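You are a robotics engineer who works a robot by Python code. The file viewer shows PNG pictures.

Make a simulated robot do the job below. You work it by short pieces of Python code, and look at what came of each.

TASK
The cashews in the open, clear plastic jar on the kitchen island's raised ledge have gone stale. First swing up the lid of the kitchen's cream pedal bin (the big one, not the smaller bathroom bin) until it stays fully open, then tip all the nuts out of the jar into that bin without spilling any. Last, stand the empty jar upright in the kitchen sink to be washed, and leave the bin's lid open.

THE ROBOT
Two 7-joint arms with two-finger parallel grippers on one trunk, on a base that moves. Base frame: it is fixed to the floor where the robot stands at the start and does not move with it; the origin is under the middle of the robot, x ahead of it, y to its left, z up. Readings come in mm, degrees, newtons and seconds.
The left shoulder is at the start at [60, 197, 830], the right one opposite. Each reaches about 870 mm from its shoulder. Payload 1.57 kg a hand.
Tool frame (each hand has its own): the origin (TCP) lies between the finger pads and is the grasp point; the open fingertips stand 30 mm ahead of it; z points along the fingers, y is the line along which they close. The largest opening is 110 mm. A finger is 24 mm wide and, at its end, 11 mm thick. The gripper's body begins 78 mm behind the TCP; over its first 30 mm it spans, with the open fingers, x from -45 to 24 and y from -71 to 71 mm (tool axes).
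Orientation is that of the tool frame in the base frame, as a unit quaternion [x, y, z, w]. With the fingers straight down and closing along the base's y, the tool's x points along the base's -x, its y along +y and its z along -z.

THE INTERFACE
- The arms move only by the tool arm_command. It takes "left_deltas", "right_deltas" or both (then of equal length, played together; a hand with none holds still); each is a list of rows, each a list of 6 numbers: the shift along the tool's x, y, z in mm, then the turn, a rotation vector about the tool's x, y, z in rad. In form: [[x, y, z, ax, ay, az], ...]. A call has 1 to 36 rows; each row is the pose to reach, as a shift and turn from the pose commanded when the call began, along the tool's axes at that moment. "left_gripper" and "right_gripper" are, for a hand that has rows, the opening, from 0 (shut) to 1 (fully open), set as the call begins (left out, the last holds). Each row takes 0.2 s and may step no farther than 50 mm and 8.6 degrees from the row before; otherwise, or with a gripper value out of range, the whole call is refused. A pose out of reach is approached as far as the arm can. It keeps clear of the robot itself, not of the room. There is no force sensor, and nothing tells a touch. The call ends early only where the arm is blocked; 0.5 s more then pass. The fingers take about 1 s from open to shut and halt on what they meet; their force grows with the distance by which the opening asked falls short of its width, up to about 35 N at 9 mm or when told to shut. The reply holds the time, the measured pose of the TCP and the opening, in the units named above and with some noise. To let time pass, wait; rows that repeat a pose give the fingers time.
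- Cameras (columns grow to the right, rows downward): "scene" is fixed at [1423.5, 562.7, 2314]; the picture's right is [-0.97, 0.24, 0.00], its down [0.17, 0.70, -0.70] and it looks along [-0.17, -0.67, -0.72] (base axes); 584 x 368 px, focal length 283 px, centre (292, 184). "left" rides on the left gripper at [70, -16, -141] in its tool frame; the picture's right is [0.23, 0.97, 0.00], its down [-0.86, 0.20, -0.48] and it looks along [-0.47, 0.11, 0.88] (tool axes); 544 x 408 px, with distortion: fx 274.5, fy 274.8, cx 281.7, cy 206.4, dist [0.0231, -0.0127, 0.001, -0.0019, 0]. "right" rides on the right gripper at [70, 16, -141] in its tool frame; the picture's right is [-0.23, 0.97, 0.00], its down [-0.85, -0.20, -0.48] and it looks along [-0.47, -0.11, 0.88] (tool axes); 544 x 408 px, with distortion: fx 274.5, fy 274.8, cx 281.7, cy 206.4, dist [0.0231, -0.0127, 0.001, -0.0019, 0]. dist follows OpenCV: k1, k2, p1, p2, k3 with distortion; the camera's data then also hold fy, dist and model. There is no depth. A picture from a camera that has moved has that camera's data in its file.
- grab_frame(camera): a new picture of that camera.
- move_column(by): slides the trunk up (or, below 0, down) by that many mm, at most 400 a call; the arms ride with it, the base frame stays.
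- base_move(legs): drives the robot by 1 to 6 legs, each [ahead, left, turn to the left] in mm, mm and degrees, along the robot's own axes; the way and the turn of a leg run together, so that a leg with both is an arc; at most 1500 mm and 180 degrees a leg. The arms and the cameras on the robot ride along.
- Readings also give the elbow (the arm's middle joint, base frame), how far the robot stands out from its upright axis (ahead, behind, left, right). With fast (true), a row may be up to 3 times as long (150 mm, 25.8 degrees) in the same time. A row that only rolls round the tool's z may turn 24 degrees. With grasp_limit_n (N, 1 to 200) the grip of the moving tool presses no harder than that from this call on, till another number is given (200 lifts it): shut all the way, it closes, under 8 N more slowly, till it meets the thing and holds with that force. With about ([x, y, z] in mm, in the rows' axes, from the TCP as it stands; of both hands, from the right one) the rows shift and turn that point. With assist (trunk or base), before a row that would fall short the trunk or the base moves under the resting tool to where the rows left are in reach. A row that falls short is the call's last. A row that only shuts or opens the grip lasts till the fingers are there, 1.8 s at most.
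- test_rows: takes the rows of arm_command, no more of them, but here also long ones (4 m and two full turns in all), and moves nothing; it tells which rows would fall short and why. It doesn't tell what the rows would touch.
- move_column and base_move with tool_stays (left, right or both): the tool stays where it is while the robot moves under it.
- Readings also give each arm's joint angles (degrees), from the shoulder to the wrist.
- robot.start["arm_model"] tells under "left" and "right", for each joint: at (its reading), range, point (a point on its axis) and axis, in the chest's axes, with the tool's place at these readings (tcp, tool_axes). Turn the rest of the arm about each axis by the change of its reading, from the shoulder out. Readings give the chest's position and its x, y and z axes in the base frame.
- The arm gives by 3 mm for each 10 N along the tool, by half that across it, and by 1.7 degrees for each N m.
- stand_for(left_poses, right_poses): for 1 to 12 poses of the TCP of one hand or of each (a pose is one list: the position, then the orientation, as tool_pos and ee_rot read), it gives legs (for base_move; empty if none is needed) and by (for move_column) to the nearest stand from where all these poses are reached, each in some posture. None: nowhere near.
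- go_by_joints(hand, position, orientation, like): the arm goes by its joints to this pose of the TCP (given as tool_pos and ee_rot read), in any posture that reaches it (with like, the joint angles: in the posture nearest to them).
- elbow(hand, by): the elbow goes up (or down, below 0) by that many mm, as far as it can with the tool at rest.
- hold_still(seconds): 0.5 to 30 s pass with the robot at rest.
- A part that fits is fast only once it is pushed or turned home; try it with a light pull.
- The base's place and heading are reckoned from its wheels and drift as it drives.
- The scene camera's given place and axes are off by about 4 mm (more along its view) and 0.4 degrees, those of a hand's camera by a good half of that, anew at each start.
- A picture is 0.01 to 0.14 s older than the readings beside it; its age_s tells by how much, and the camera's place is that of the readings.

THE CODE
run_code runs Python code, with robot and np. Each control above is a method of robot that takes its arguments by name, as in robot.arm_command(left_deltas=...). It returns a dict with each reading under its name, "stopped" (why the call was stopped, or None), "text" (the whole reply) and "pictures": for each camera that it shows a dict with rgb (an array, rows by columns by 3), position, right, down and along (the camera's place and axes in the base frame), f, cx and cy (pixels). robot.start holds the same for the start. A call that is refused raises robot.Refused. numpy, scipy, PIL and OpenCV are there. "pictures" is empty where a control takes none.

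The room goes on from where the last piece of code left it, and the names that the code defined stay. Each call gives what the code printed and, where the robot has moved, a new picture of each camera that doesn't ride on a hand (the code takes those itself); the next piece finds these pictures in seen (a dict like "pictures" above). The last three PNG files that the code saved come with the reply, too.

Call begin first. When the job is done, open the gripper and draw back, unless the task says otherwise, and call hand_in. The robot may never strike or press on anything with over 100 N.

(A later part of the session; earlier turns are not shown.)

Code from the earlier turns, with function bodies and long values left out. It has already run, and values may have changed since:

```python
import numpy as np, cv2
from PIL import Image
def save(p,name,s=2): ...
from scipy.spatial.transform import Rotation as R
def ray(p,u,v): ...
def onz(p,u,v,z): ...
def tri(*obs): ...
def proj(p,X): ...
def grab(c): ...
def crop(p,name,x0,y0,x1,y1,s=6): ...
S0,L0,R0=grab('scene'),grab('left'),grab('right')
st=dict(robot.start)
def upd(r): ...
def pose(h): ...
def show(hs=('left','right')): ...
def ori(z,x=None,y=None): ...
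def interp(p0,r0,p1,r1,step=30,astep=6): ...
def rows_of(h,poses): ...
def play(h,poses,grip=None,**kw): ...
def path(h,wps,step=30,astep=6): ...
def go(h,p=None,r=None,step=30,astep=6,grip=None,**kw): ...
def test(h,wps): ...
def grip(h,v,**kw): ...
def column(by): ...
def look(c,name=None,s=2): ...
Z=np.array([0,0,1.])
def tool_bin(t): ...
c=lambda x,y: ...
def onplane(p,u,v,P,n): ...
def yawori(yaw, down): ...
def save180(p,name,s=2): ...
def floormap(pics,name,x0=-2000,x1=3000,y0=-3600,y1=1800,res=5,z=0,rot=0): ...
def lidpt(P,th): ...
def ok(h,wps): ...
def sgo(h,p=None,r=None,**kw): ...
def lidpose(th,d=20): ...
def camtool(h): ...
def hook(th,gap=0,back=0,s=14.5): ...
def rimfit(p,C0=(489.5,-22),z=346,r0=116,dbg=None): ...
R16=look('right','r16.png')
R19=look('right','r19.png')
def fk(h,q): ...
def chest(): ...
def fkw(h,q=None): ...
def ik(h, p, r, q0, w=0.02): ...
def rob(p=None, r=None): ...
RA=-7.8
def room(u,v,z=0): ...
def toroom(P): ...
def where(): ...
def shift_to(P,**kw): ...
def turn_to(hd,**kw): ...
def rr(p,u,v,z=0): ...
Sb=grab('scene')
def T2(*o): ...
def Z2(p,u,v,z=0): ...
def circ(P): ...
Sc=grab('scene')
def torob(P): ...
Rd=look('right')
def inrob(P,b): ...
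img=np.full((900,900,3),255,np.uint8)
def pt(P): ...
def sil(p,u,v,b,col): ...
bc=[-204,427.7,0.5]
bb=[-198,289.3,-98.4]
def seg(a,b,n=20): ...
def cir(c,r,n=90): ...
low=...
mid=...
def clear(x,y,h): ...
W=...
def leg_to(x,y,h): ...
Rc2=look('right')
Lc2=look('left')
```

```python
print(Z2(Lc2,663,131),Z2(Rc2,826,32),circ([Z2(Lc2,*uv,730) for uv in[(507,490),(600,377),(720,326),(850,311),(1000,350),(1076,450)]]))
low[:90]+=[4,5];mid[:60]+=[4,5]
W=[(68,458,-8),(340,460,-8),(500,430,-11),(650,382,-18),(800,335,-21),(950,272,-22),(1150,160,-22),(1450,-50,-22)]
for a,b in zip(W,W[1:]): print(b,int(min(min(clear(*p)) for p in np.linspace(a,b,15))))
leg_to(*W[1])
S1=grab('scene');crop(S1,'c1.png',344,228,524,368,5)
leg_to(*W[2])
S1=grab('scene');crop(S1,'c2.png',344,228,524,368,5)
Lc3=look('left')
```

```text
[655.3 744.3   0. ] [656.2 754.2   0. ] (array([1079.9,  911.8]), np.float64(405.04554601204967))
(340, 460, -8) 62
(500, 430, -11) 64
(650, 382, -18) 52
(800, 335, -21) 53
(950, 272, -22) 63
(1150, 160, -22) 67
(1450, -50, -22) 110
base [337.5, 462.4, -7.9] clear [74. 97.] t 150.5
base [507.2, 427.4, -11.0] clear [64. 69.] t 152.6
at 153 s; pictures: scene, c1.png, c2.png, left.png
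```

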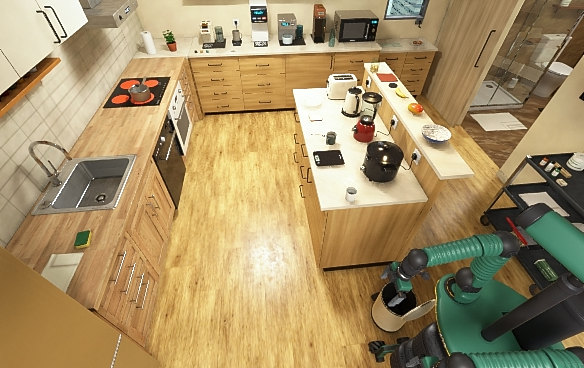

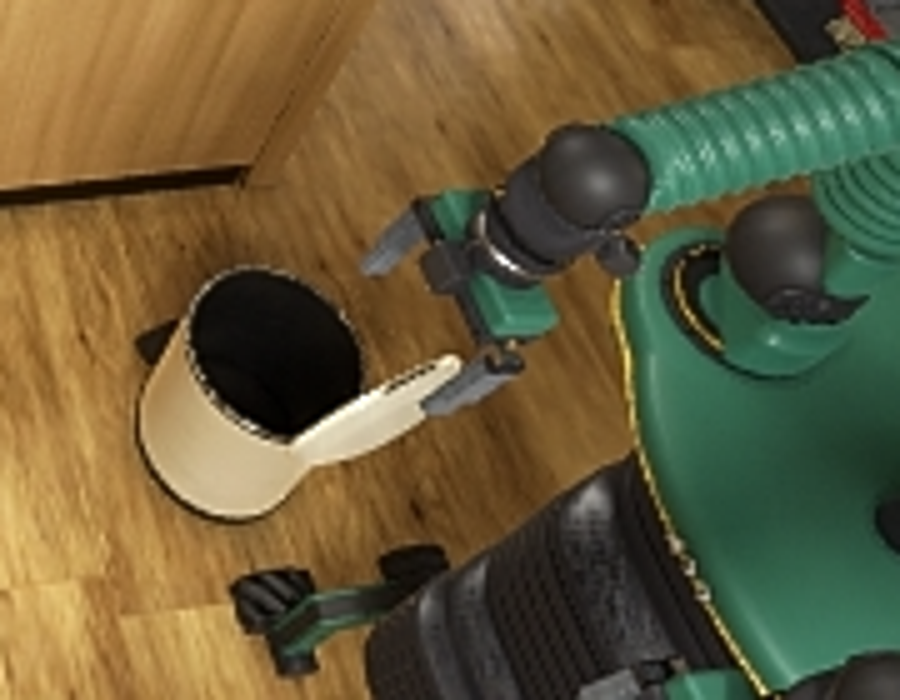

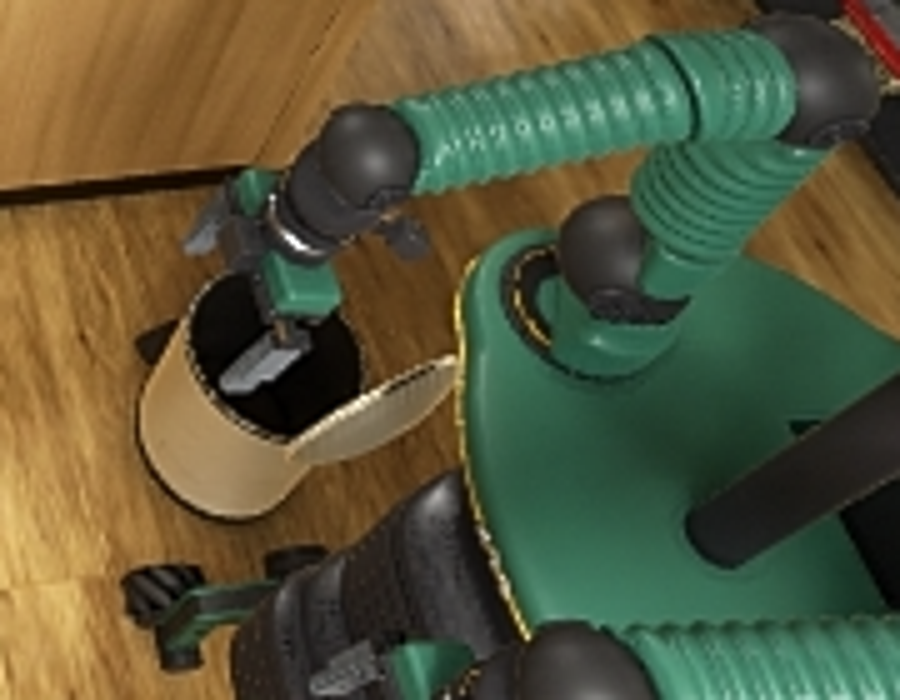

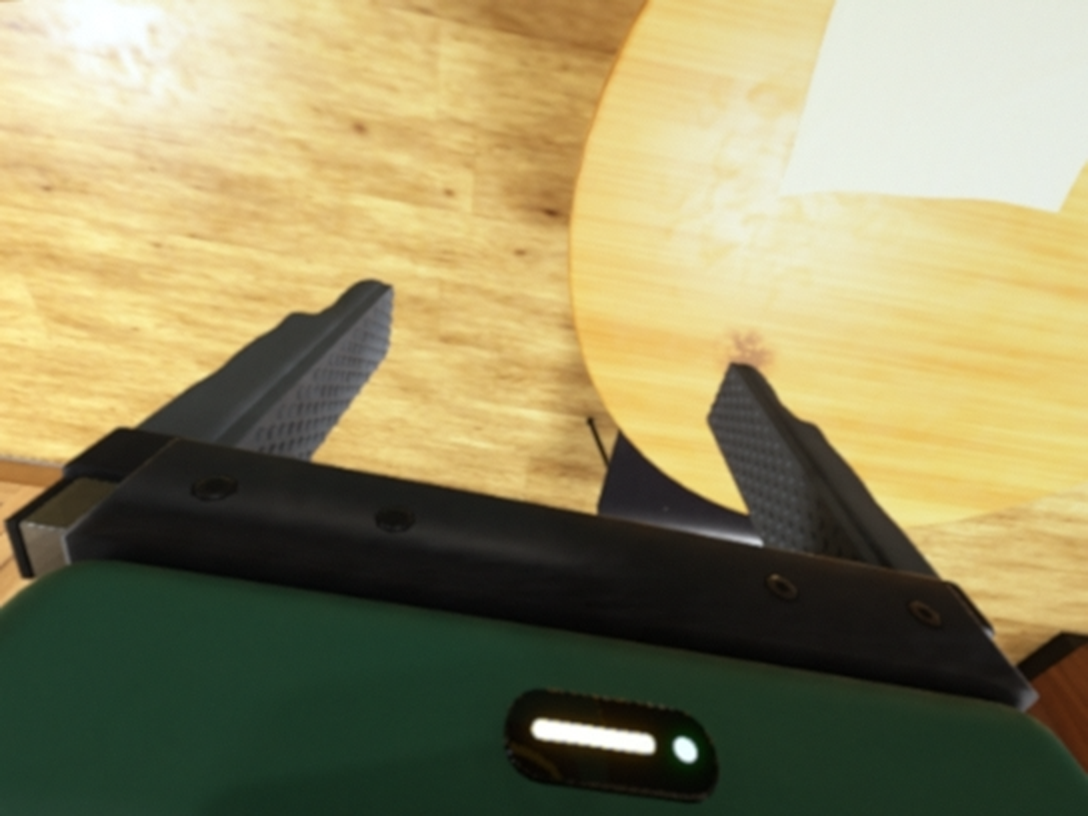

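```python
print(circ([Z2(Lc3,*uv,730) for uv in[(648,3),(590,130),(570,250),(590,380),(660,473),(740,512)]]))
for i,w in enumerate(W[3:]):
    r=leg_to(*w)
    if i==1: crop(grab('scene'),'c1.png',304,228,484,368,5)
    if r.get('stopped'): break
upd(robot.hold_still(seconds=1))
Lc4=look('left');Rc4=look('right')
```

```text
(array([1085.9,  910.8]), np.float64(403.57525510151913))
base [650.2, 382.8, -18.0] clear [54. 66.] t 154.6
base [805.1, 332.8, -21.0] clear [64. 69.] t 156.7
base [946.9, 274.8, -22.1] clear [68. 70.] t 158.7
base [1152.0, 157.5, -21.8] clear [179. 113.] t 161.1
base [1463.8, -57.7, -22.3] clear [369. 350.] t 164.1
at 165 s; pictures: scene, c1.png, left.png, right.png
```

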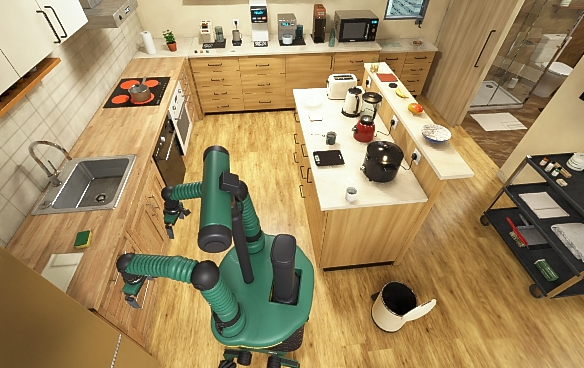

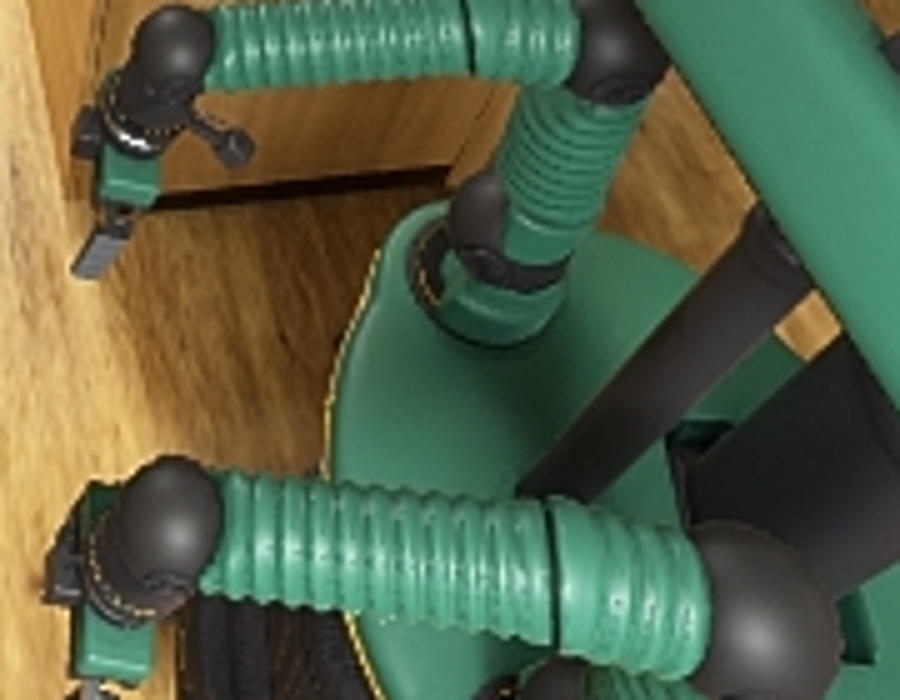

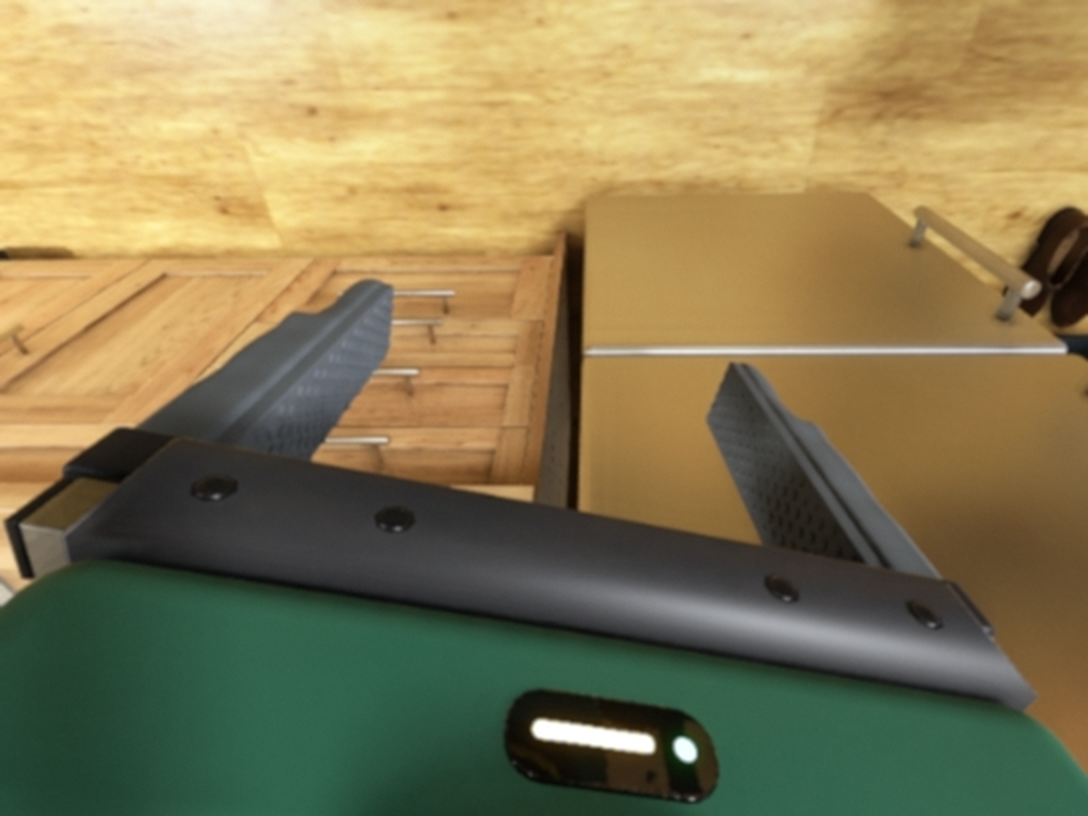

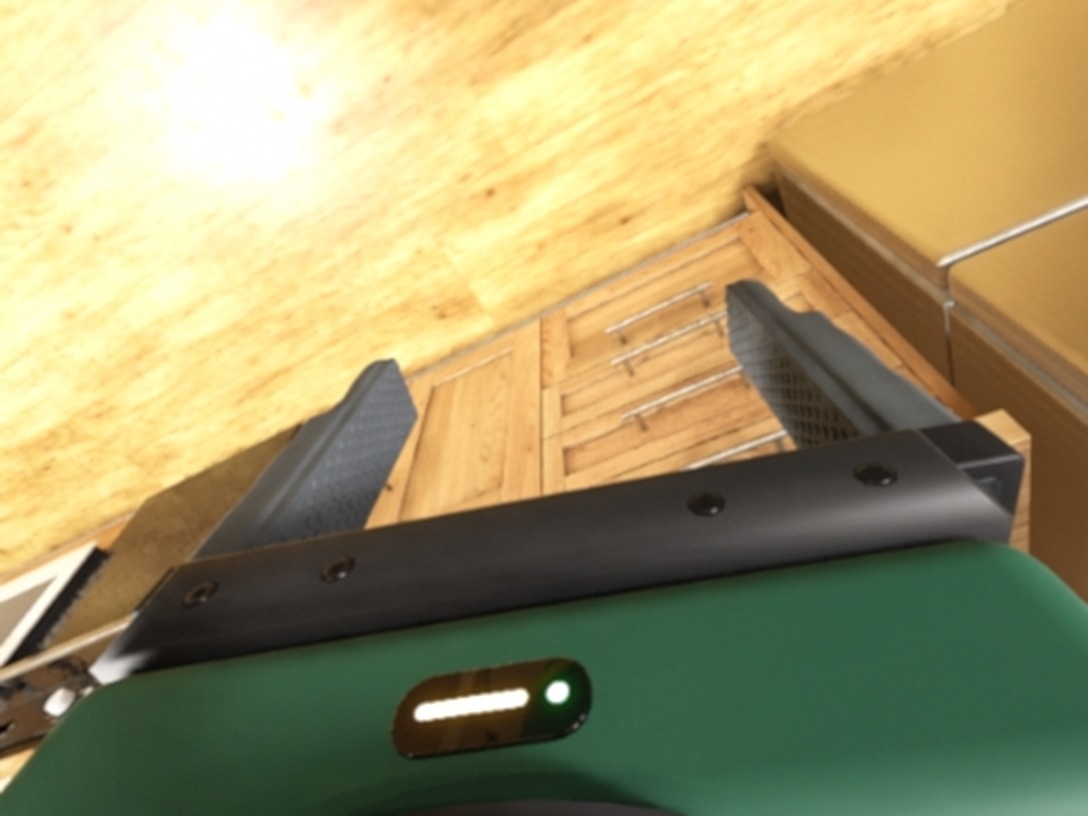

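```python
turn_to(RA-90)
shift_to(room(1640,-1200))
sgo('right',*rob([460,-170,1170],yawori(-20,62)))
sgo('left',*rob([460,170,1170],yawori(0,62)))
upd(robot.hold_still(seconds=1))
Le=look('left');Re=look('right');show()
```

```text
base room [1458.   141.8] room heading -90.2 out [465.0, 326.0, 304.0, 304.0]
base room [ 1642.8 -1206.3] room heading -90.6 out [464.0, 325.0, 301.0, 306.0]
left p [ 1562.4 -1899.1  1170.5] x [0.129, 0.873, -0.47] y [0.989, -0.145, 0.001] z [-0.067, -0.466, -0.882] w 109.8 
   q [-1.3, -10.0, 4.7, 116.6, -2.6, 45.3, 6.9] elb [1654.7, -1486.3, 1440.0]
right p [ 1229.2 -1850.2  1169.1] x [0.419, 0.778, -0.469] y [0.881, -0.473, 0.002] z [-0.22, -0.414, -0.883] w 109.9 
   q [34.7, -11.7, 40.6, 115.4, -6.3, 48.4, 30.5] elb [1302.7, -1443.8, 1438.2]
t 179.9 base [1463.9, -1417.9, -98.4] chest [1464.5, -1419.9, 1126.5] out [503.0, 326.0, 301.0, 306.0] trunk [-623.0, 367.0]
at 180 s; pictures: scene, left.png, right.png
```

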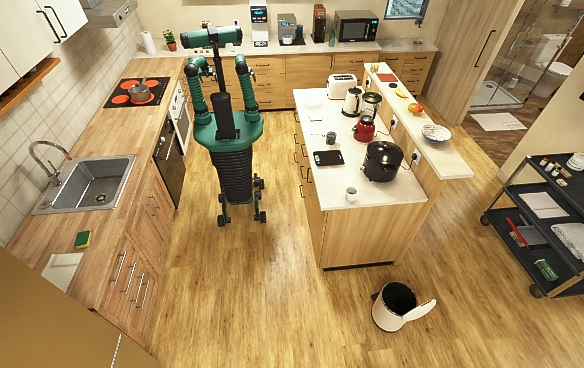

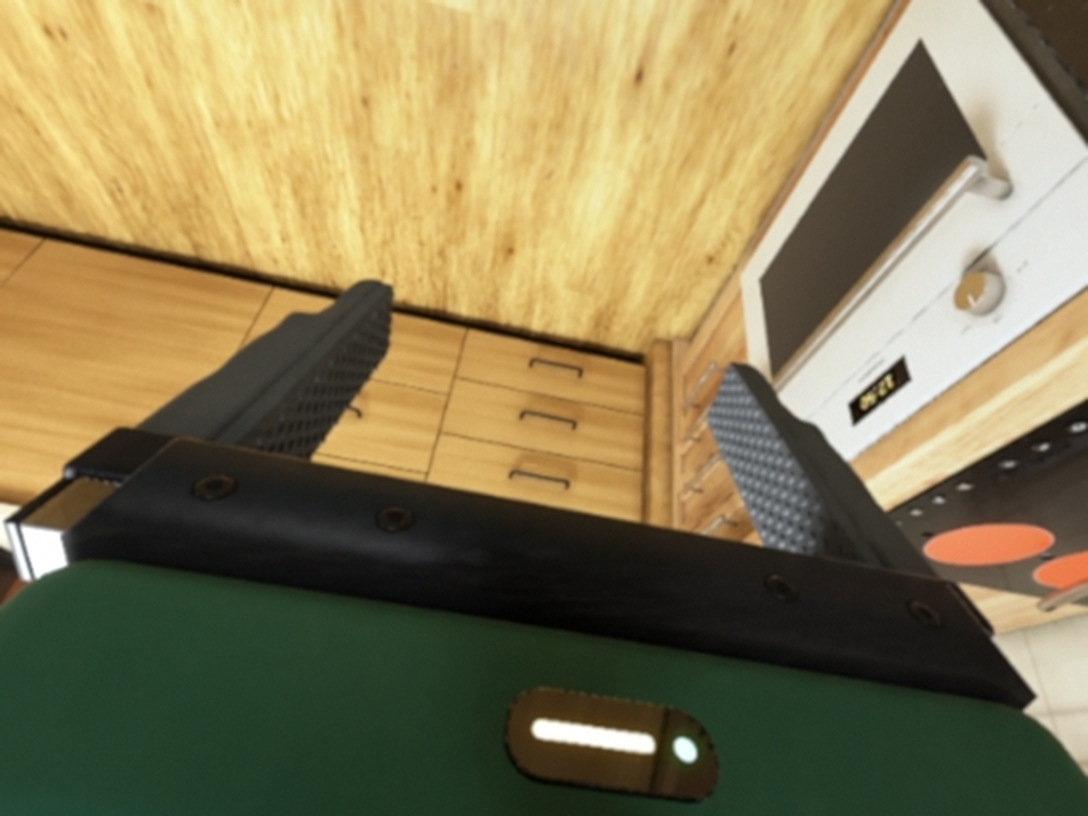

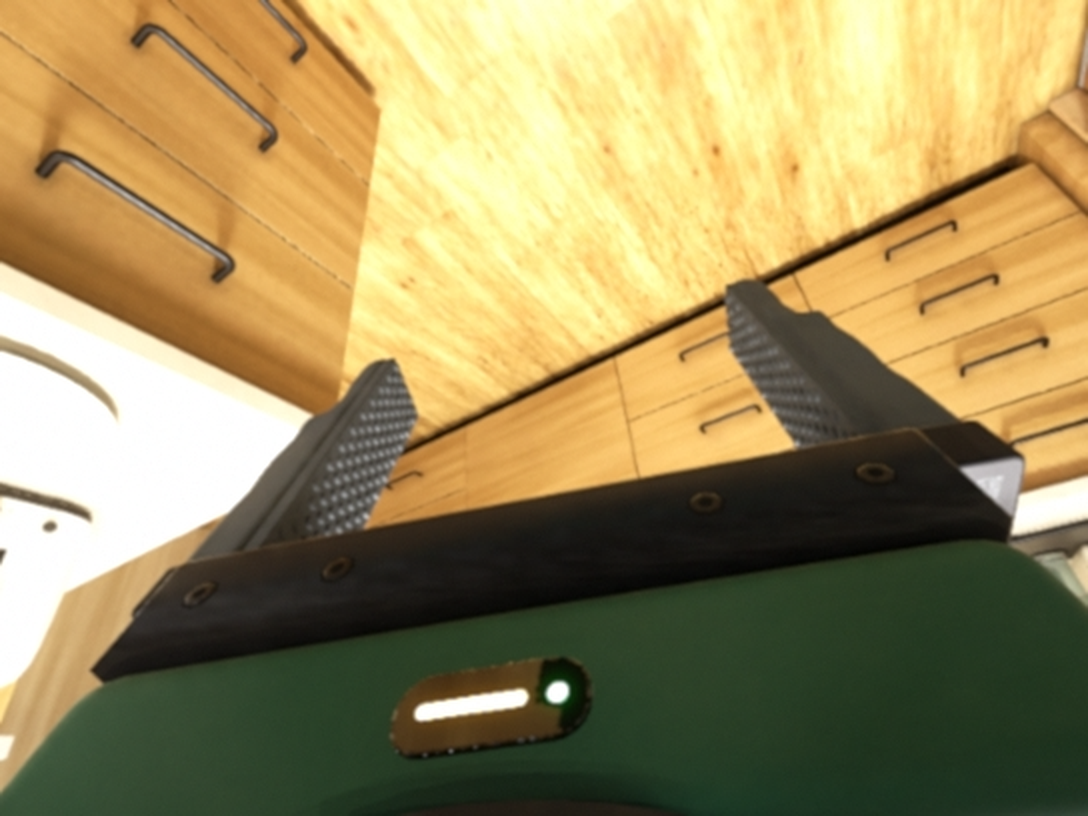

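```python
print('island far corner floor',toroom(Z2(Re,374,92)),toroom(Z2(Re,381,110,100)))
print('drawer bottom',toroom(T2((Le,642,364),(Re,1030,163))[0]),toroom(T2((Le,273,287),(Re,615,359))[0]),toroom(T2((Le,42,238),(Re,466,428))[0]))
print('handle',toroom(T2((Le,568,480),(Re,1047,341))[0]))
sgo('right',*rob([460,-170,1170],yawori(0,62)))
shift_to(room(1620,-2400))
turn_to(RA-180)
upd(robot.hold_still(seconds=1))
Lf=look('left');Rf=look('right');show()
```

```text
island far corner floor [  991.1 -1909.6     0. ] [ 1018.7 -1912.6   100. ]
drawer bottom [ 2174.3 -2832.    161.3] [ 1048.7 -2859.1   141.9] [  468.7 -2812.8   178.8]
handle [ 1986.1 -2849.6   599.5]
base room [ 1631.5 -2409.3] room heading -90.4 out [488.0, 318.0, 301.0, 307.0]
base room [ 1630.2 -2409.5] room heading 179.8 out [487.0, 326.0, 293.0, 302.0]
left p [  811.3 -2705.6  1169.9] x [0.871, -0.131, -0.473] y [-0.148, -0.989, 0.0] z [-0.468, 0.07, -0.881] w 109.8 
   q [-1.3, -9.9, 4.7, 116.6, -2.6, 45.3, 6.9] elb [1224.8, -2795.9, 1442.5]
right p [  862.3 -2369.9  1169.3] x [0.875, -0.135, -0.465] y [-0.151, -0.988, 0.002] z [-0.46, 0.068, -0.885] w 109.9 
   q [27.4, -12.5, 27.3, 117.4, 7.0, 46.1, -2.2] elb [1279.9, -2439.4, 1438.4]
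t 192.5 base [1288.1, -2608.4, 172.1] chest [1289.7, -2609.0, 1127.4] out [487.0, 326.0, 293.0, 302.0] trunk [-623.0, 367.0]
at 193 s; pictures: scene, left.png, right.png
```

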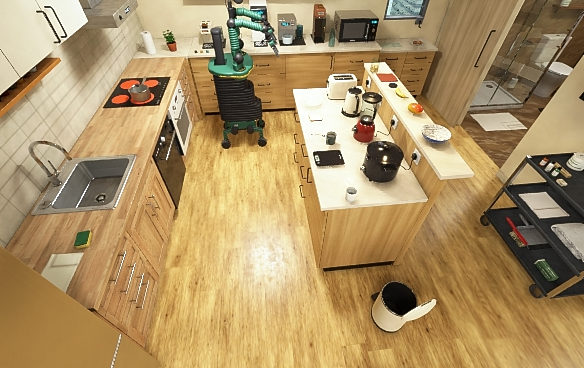

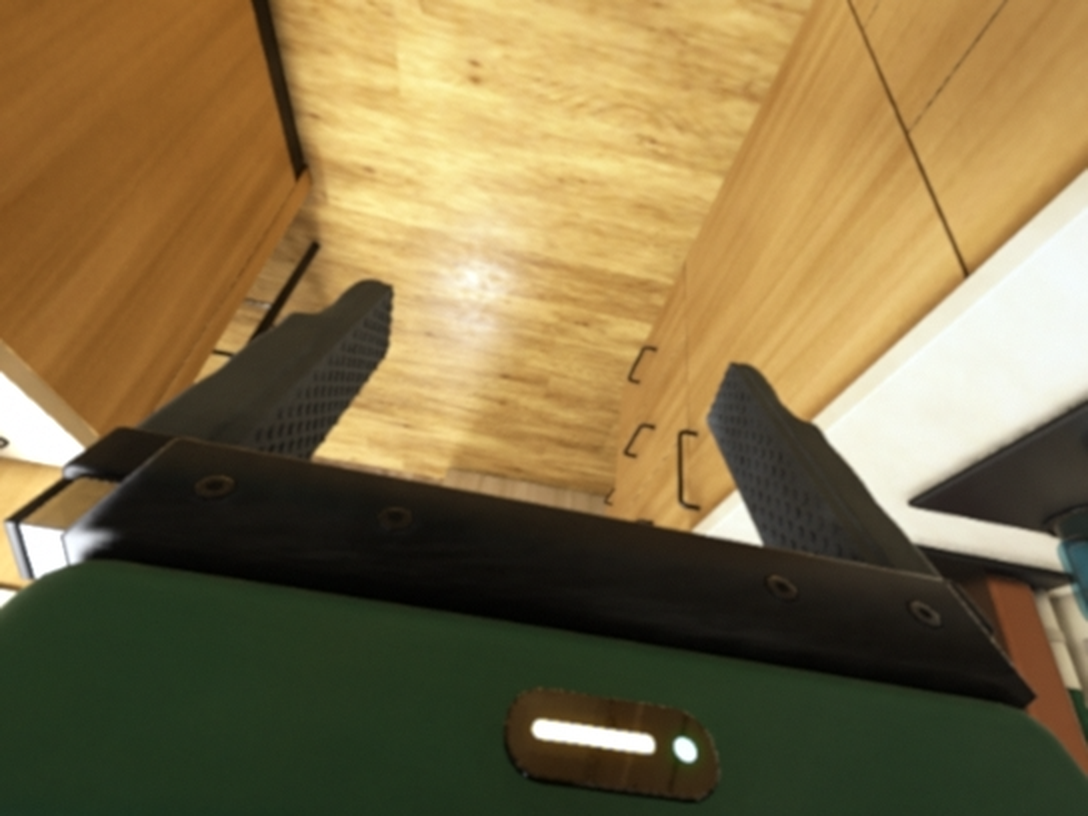

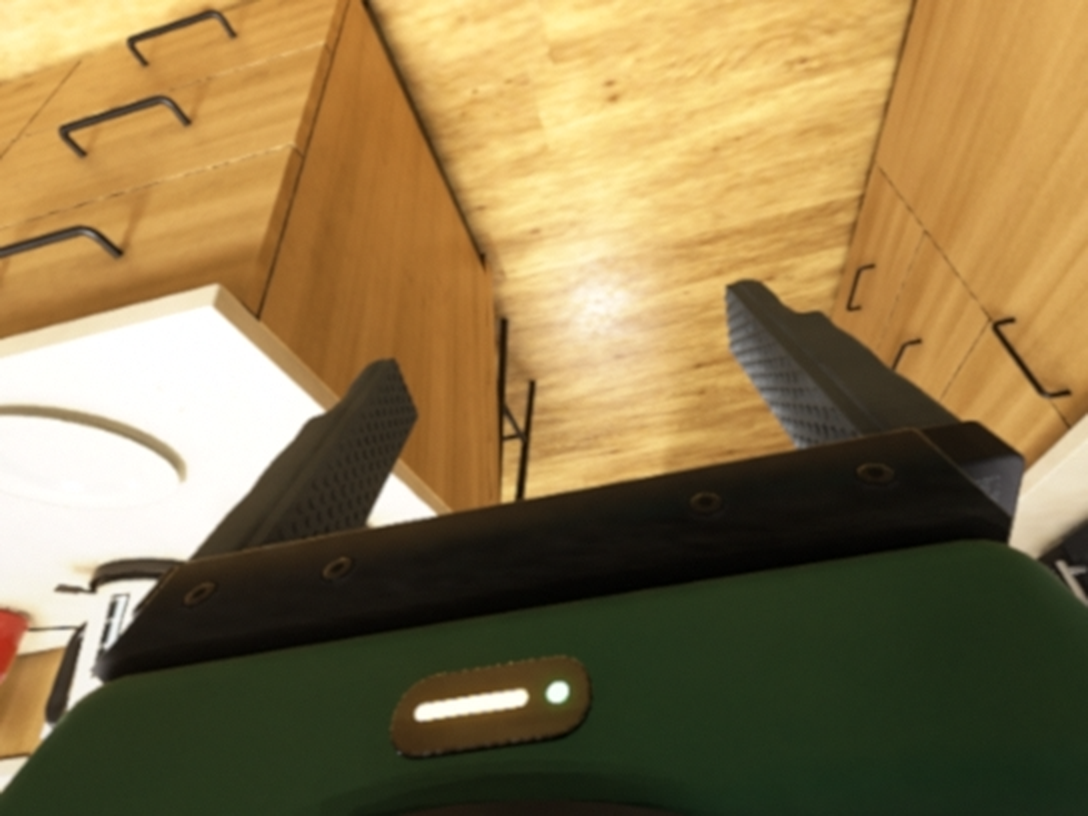

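```python
print('island corner',toroom(tri((Rf,216/2,304/2),(S0,880/3,268/3))[0]),toroom(Z2(Rf,216,304,900)))
print('island far floor',toroom(Z2(Lf,305,168)),toroom(Z2(Rf,487,260)),toroom(Z2(Rf,367,3)))
print('handle',toroom(T2((Lf,682,432),(Rf,996,323))[0]),toroom(T2((Lf,683,503),(Rf,1050,397))[0]))
print('counter edge',toroom(Z2(Lf,1088,205,900)),toroom(Z2(Lf,830,435,900)),toroom(Z2(Lf,715,535,900)))
column(170)
sgo('left',*rob([430,150,1310],yawori(0,80)))
shift_to(room(1150,-2370))
sgo('right',*rob([540,-260,1400],yawori(-25,45)))
upd(robot.hold_still(seconds=1.5))
Rg=look('right');show()
```

```text
island corner [ 1036.5 -1936.4   904.2] [ 1039.5 -1934.    900. ]
island far floor [  318.6 -1917.6     0. ] [  297.8 -1936.5     0. ] [  938.4 -1923.3     0. ]
handle [  443.2 -2892.6   675.5] [  446.6 -2890.    831.5]
counter edge [ 1132.6 -2912.9   900. ] [  824.1 -2920.3   900. ] [  499.2 -2924.1   900. ]
base room [ 1153.4 -2365.7] room heading 179.7 out [482.0, 325.0, 295.0, 297.0]
left p [  369.4 -2587.6  1310. ] x [0.976, -0.135, -0.171] y [-0.136, -0.991, 0.006] z [-0.171, 0.018, -0.985] w 109.8 
   q [-2.0, -1.6, 6.0, 108.8, -1.6, 63.2, 8.9] elb [708.5, -2675.9, 1612.8]
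right p [  325.  -2167.6  1400.2] x [0.595, -0.384, -0.706] y [-0.545, -0.838, -0.003] z [-0.591, 0.387, -0.708] w 109.9 
   q [40.3, -5.9, 39.5, 107.8, -23.2, 37.3, 38.7] elb [772.5, -2311.8, 1610.0]
t 203.1 base [821.8, -2500.4, 171.9] chest [817.9, -2499.7, 1297.0] out [592.0, 325.0, 295.0, 329.0] trunk [-793.0, 197.0]
at 203 s; pictures: scene, right.png
```

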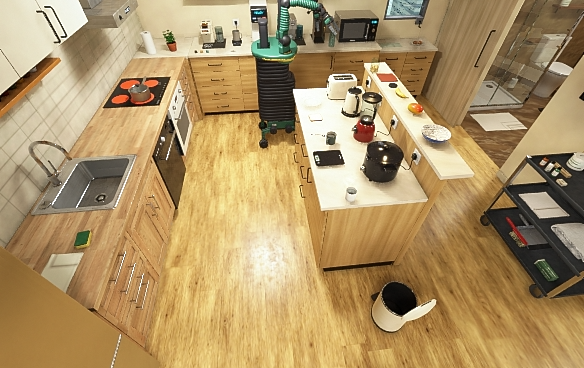

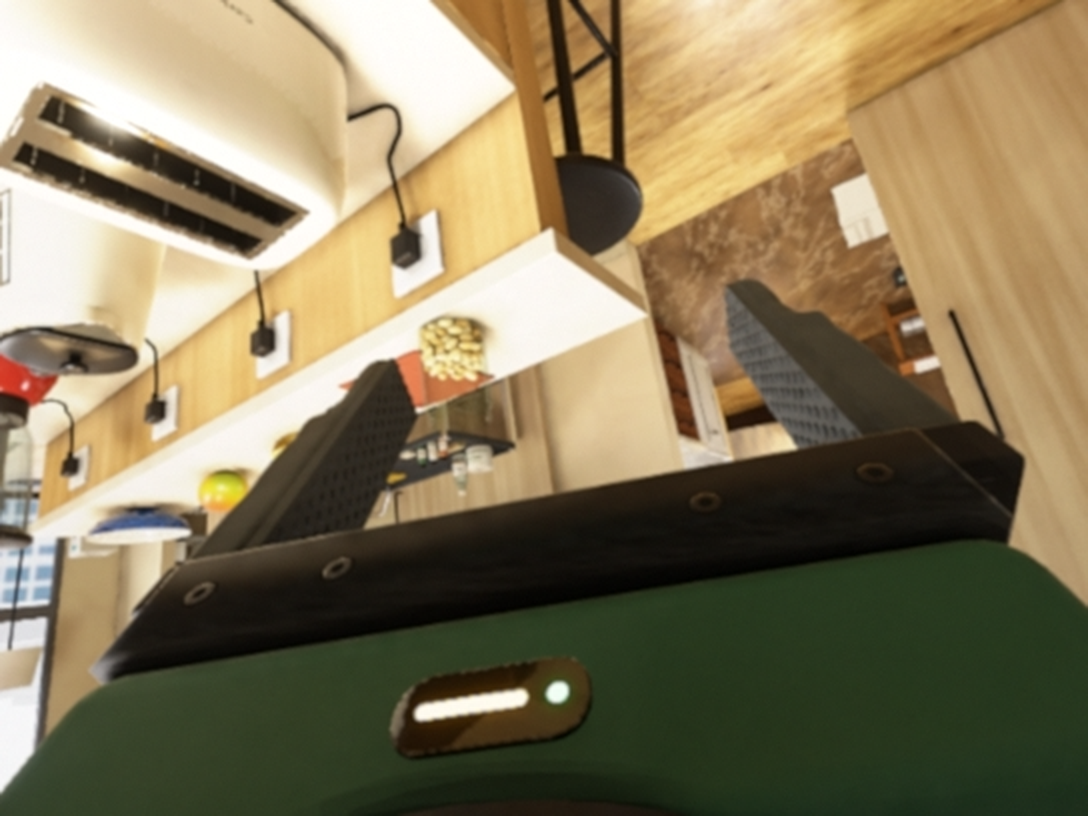

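```python
a=tri((Rg,556/2,251/2),(S0,1092/3,190/3));print('ledge corner in',toroom(a[0]),a[1])
a=tri((Rg,646/2,315/2),(S0,1155/3,186/3));print('ledge corner out',toroom(a[0]),a[1])
a=tri((Rg,452/2,348/2),(S0,340+240/7,40+200/7));print('nuts',toroom(a[0]),a[1])
crop(Rg,'c1.png',180,130,280,230,9)
shift_to(room(900,-2370))
sgo('right',*rob([520,-400,1420],yawori(-40,55)))
upd(robot.hold_still(seconds=1.5))
Rh=look('right');show()
```

```text
ledge corner in [  330.6 -1950.5  1136.5] [2.612588938459377, 2.6125889384594876]
ledge corner out [  120.8 -1949.1  1138.2] [0.4608381726214992, 0.46083817262137416]
nuts [  292.1 -1765.5  1161.7] [0.3505142086583047, 0.3505142086581243]
base room [  894.1 -2368.8] room heading 179.4 out [593.0, 328.0, 297.0, 329.0]
left p [  117.7 -2555.5  1312.7] x [0.976, -0.136, -0.17] y [-0.138, -0.99, 0.002] z [-0.168, 0.022, -0.986] w 109.8 
   q [-2.0, -1.7, 6.0, 108.8, -1.6, 63.2, 8.9] elb [456.1, -2647.6, 1609.6]
right p [  109.5 -1994.7  1419.4] x [0.545, -0.615, -0.57] y [-0.749, -0.662, -0.001] z [-0.377, 0.427, -0.822] w 109.9 
   q [45.3, 5.1, 29.5, 89.2, -19.4, 55.1, 30.4] elb [487.5, -2228.3, 1603.9]
t 208.8 base [564.6, -2468.2, 171.6] chest [565.2, -2467.1, 1297.3] out [584.0, 328.0, 297.0, 471.0] trunk [-793.0, 197.0]
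at 209 s; pictures: scene, c1.png, right.png
```

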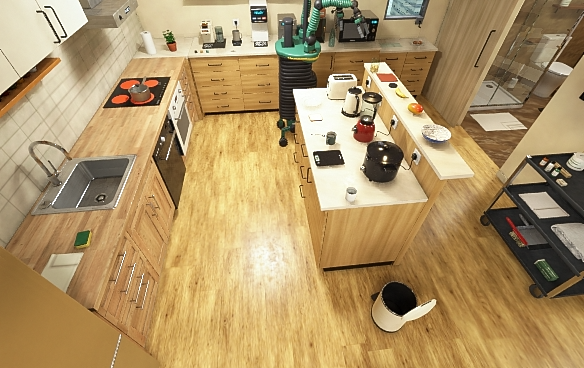

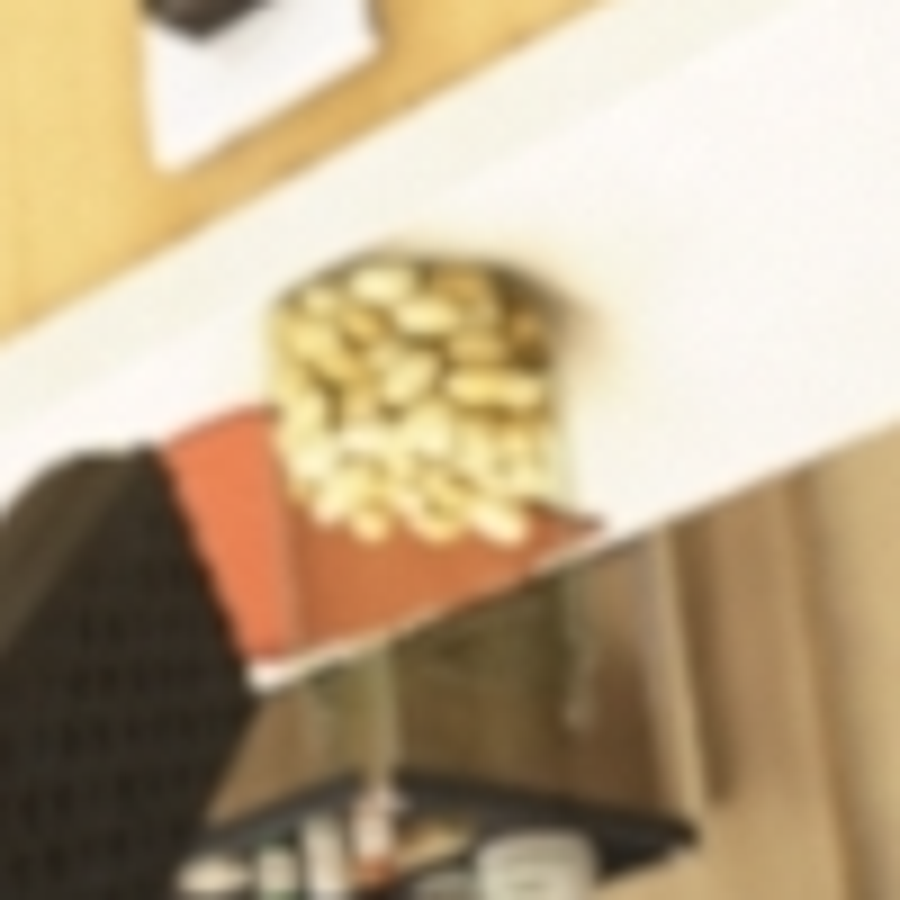

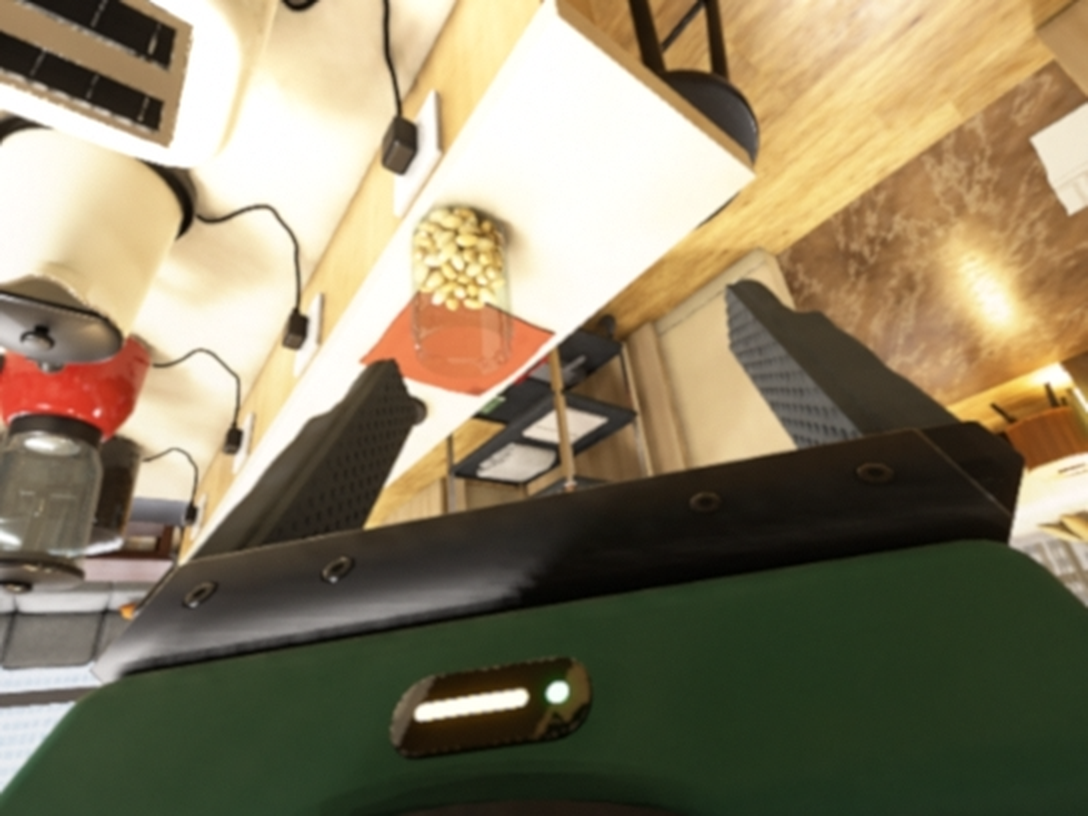

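```python
a=T2((Rg,646,315),(Rh,754,175));print('ledge corner out',toroom(a[0]),a[1])
a=T2((Rg,556,251),(Rh,556,13));print('ledge corner in',toroom(a[0]),a[1])
a=T2((Rg,452,348),(Rh,458,258));print('nuts',toroom(a[0]),a[1])
def ecrop(p,name,x0,y0,x1,y1,s=8,clahe=True):
    im=p['rgb'][y0:y1,x0:x1];im=cv2.resize(im,None,fx=s,fy=s,interpolation=cv2.INTER_CUBIC)
    if clahe:
        b=cv2.GaussianBlur(im.astype(np.float32),(0,0),3*s);im=np.clip(b*0.85+(im-b)*2.2,0,255).astype(np.uint8)
    Image.fromarray(im).save(name)
ecrop(Rh,'c1.png',180,90,280,210)
def rori(z,x=None,y=None): return R.from_euler('z',RA,degrees=True)*ori(z,x=x,y=y)
sgo('right',room(300,-1790,1400),R.from_euler('z',RA,degrees=True)*yawori(135,85))
upd(robot.hold_still(seconds=1.5))
Ri=look('right');show(['right'])
```

```text
ledge corner out [  112.6 -1945.7  1132.7] [0.42263915823177517, 0.4226391582315163]
ledge corner in [  323.8 -1947.6  1133.8] [0.13405748342576138, 0.13405748342539345]
nuts [  289.2 -1762.4  1159.4] [0.0048995142564082035, 0.004899514255895662]
right hand would fall short: row 1 (row 1: the arm is stretched; short by 78.0 mm and 13.0 degrees; no clear posture reaches the last pose from here; it does with the base 71.0 mm ahead and -71.0 to the left and the trunk moved by 150.0; with assist the robot looks for a place from which the rows are in reach)
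Traceback (most recent call last):
  File "code45", line 12, in <module>
    sgo('right',room(300,-1790,1400),R.from_euler('z',RA,degrees=True)*yawori(135,85))
    ~~~^^^^^^^^^^^^^^^^^^^^^^^^^^^^^^^^^^^^^^^^^^^^^^^^^^^^^^^^^^^^^^^^^^^^^^^^^^^^^^^
  File "code14", line 10, in sgo
    raise RuntimeError('not reachable')
RuntimeError: not reachable
at 209 s; pictures: scene, c1.png
```

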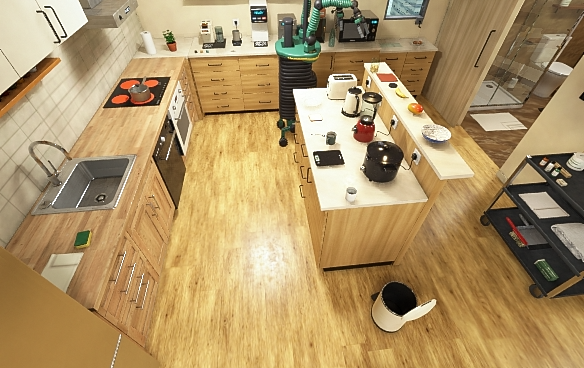

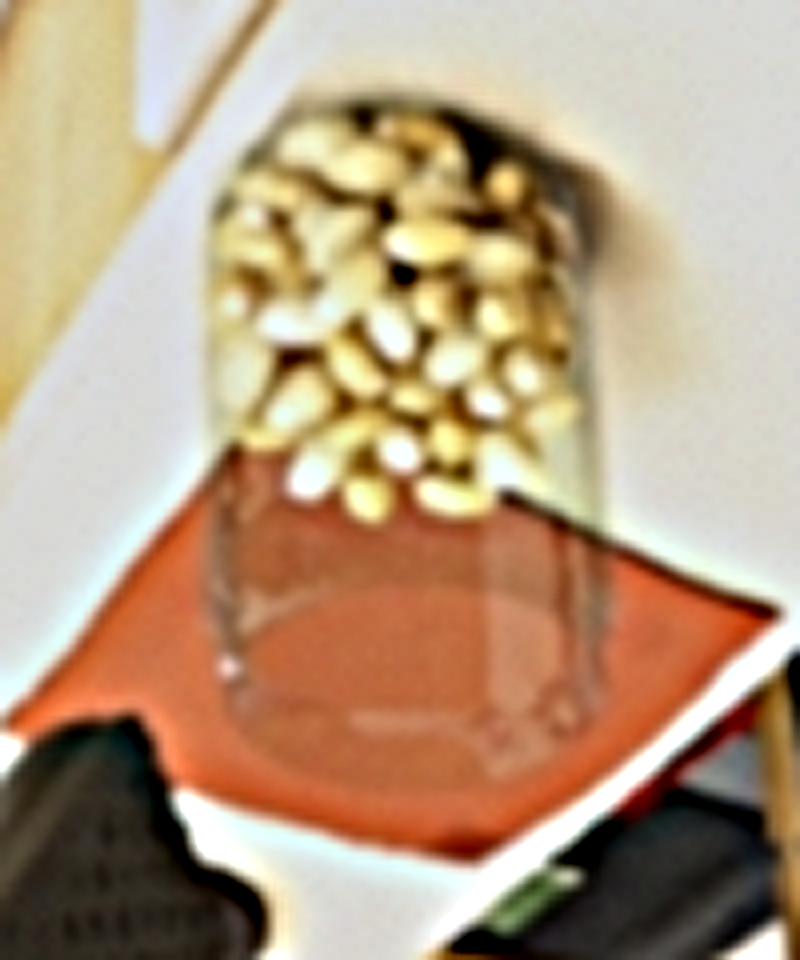

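```python
column(100)
shift_to(room(640,-2370))
sgo('right',room(300,-1790,1400),R.from_euler('z',RA,degrees=True)*yawori(125,85))
upd(robot.hold_still(seconds=2))
Ri=look('right');show(['right'])
J=room(289,-1762,1200);u,v=proj(Ri,J)[0].astype(int);ecrop(Ri,'c1.png',u-60,v-65,u+60,v+65)
```

```text
base room [  636.3 -2368.2] room heading 179.4 out [587.0, 321.0, 294.0, 471.0]
right p [   55.1 -1815.3  1401.8] x [0.454, -0.887, -0.088] y [-0.89, -0.456, 0.002] z [-0.042, 0.077, -0.996] w 109.9 
   q [65.2, 19.9, 15.2, 83.0, -5.5, 72.7, 4.8] elb [227.9, -2100.5, 1676.7]
t 218.2 base [309.1, -2432.7, 171.6] chest [306.1, -2433.5, 1396.0] out [464.0, 321.0, 294.0, 628.0] trunk [-891.0, 99.0]
at 218 s; pictures: scene, right.png, c1.png
```

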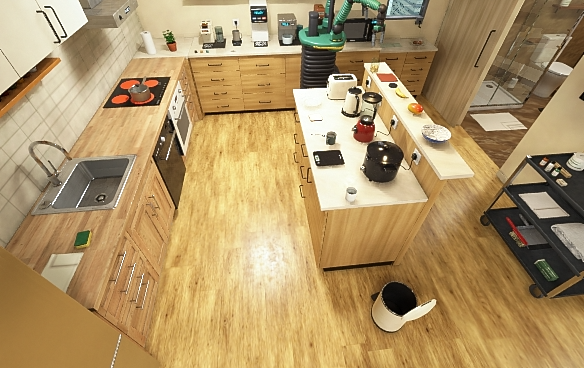

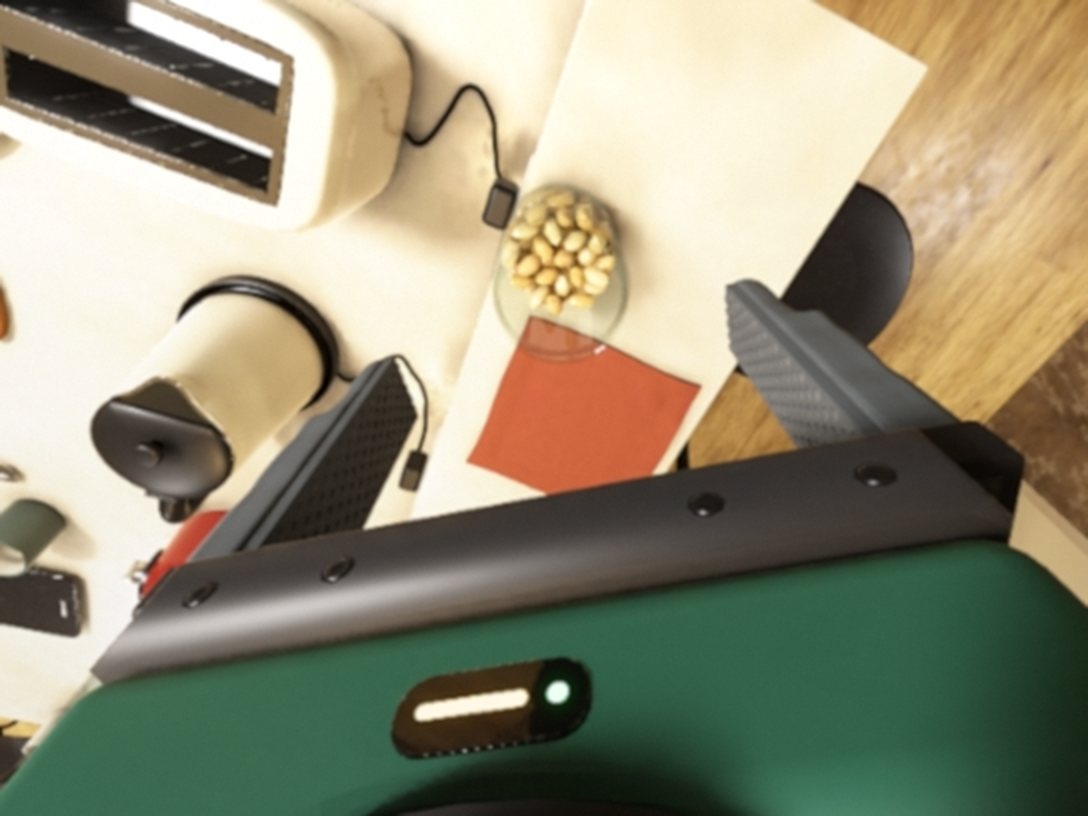

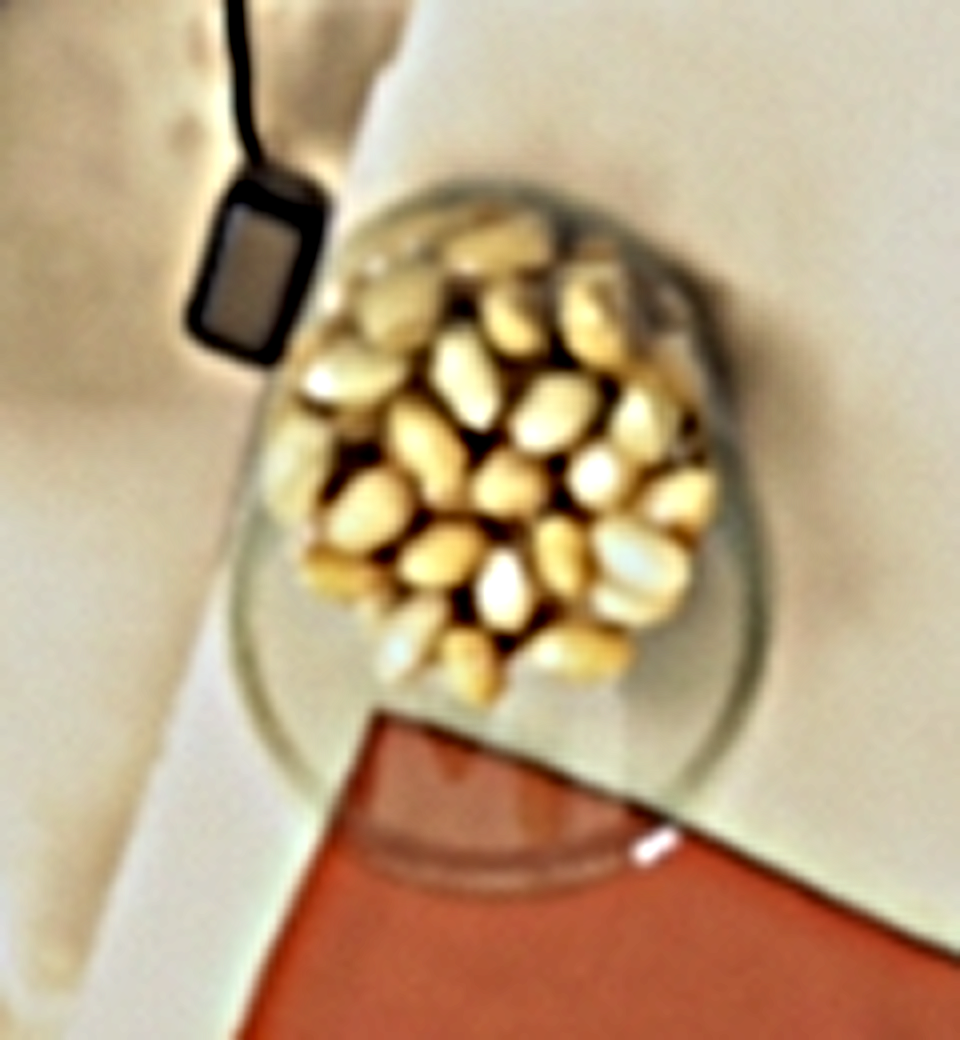

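```python
def overlay(p,circles,name,half=60,s=8):
    u,v=proj(p,np.mean([c[0] for c in circles],0))[0].astype(int);x0,y0=max(u-half,0),max(v-half,0)
    im=cv2.resize(p['rgb'][y0:y0+2*half,x0:x0+2*half],None,fx=s,fy=s,interpolation=cv2.INTER_CUBIC)
    b=cv2.GaussianBlur(im.astype(np.float32),(0,0),3*s);im=np.clip(b*0.85+(im-b)*2.2,0,255).astype(np.uint8)
    for c,r in circles:
        a=np.linspace(0,2*np.pi,48);P=c+np.c_[r*np.cos(a),r*np.sin(a),0*a]
        for q in proj(p,P): cv2.circle(im,(int((q[0]-x0+.5)*s),int((q[1]-y0+.5)*s)),2,(0,0,255),-1)
    Image.fromarray(im).save(name)
u,v=proj(Ri,J)[0].astype(int)
ci=lambda x,y:(u-60+x/8-.5,v-65+y/8-.5); ch=lambda x,y:(180+x/8-.5,90+y/8-.5)
a=tri((Ri,*ci(505,640)),(Rh,*ch(410,690)));print('mouth centre',toroom(a[0]),a[1])
print('ledge corner',toroom(Z2(Ri,926,68,1133)),toroom(Z2(Rh,754,175,1133)))
for z in(1133,1145): print(circ([toroom(onz(Ri,*ci(*q),z)) for q in[(345,235),(420,190),(500,178),(600,205),(690,275),(728,360)]]))
for z in(1250,1265,1280): print(z,circ([toroom(onz(Ri,*ci(*q),z)) for q in[(232,610),(262,740),(340,850),(500,900),(680,825),(755,720),(770,610)]]))
c=toroom(a[0]);Jc=room(289,-1763,0)
cs=[(Jc+Z*1133,40),(Jc+Z*1255,40),(Jc+Z*c[2],36)]
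overlay(Ri,cs,'c1.png');overlay(Rh,cs,'c2.png')
```

```text
mouth centre [  290.  -1765.   1255.6] [1.8385511747426038, 1.8385511747424952]
ledge corner [  110.9 -1945.8  1133. ] [  112.7 -1946.2  1133. ]
(array([  284.2, -1758.3]), np.float64(43.61519174636501))
(array([  285.7, -1761.5]), np.float64(42.31904934680663))
1250 (array([  286.9, -1761.3]), np.float64(36.92657706117174))
1265 (array([  289.4, -1766.9]), np.float64(34.995270729553106))
1280 (array([  291.9, -1772.4]), np.float64(33.063964397974324))
at 218 s; pictures: c1.png, c2.png
```

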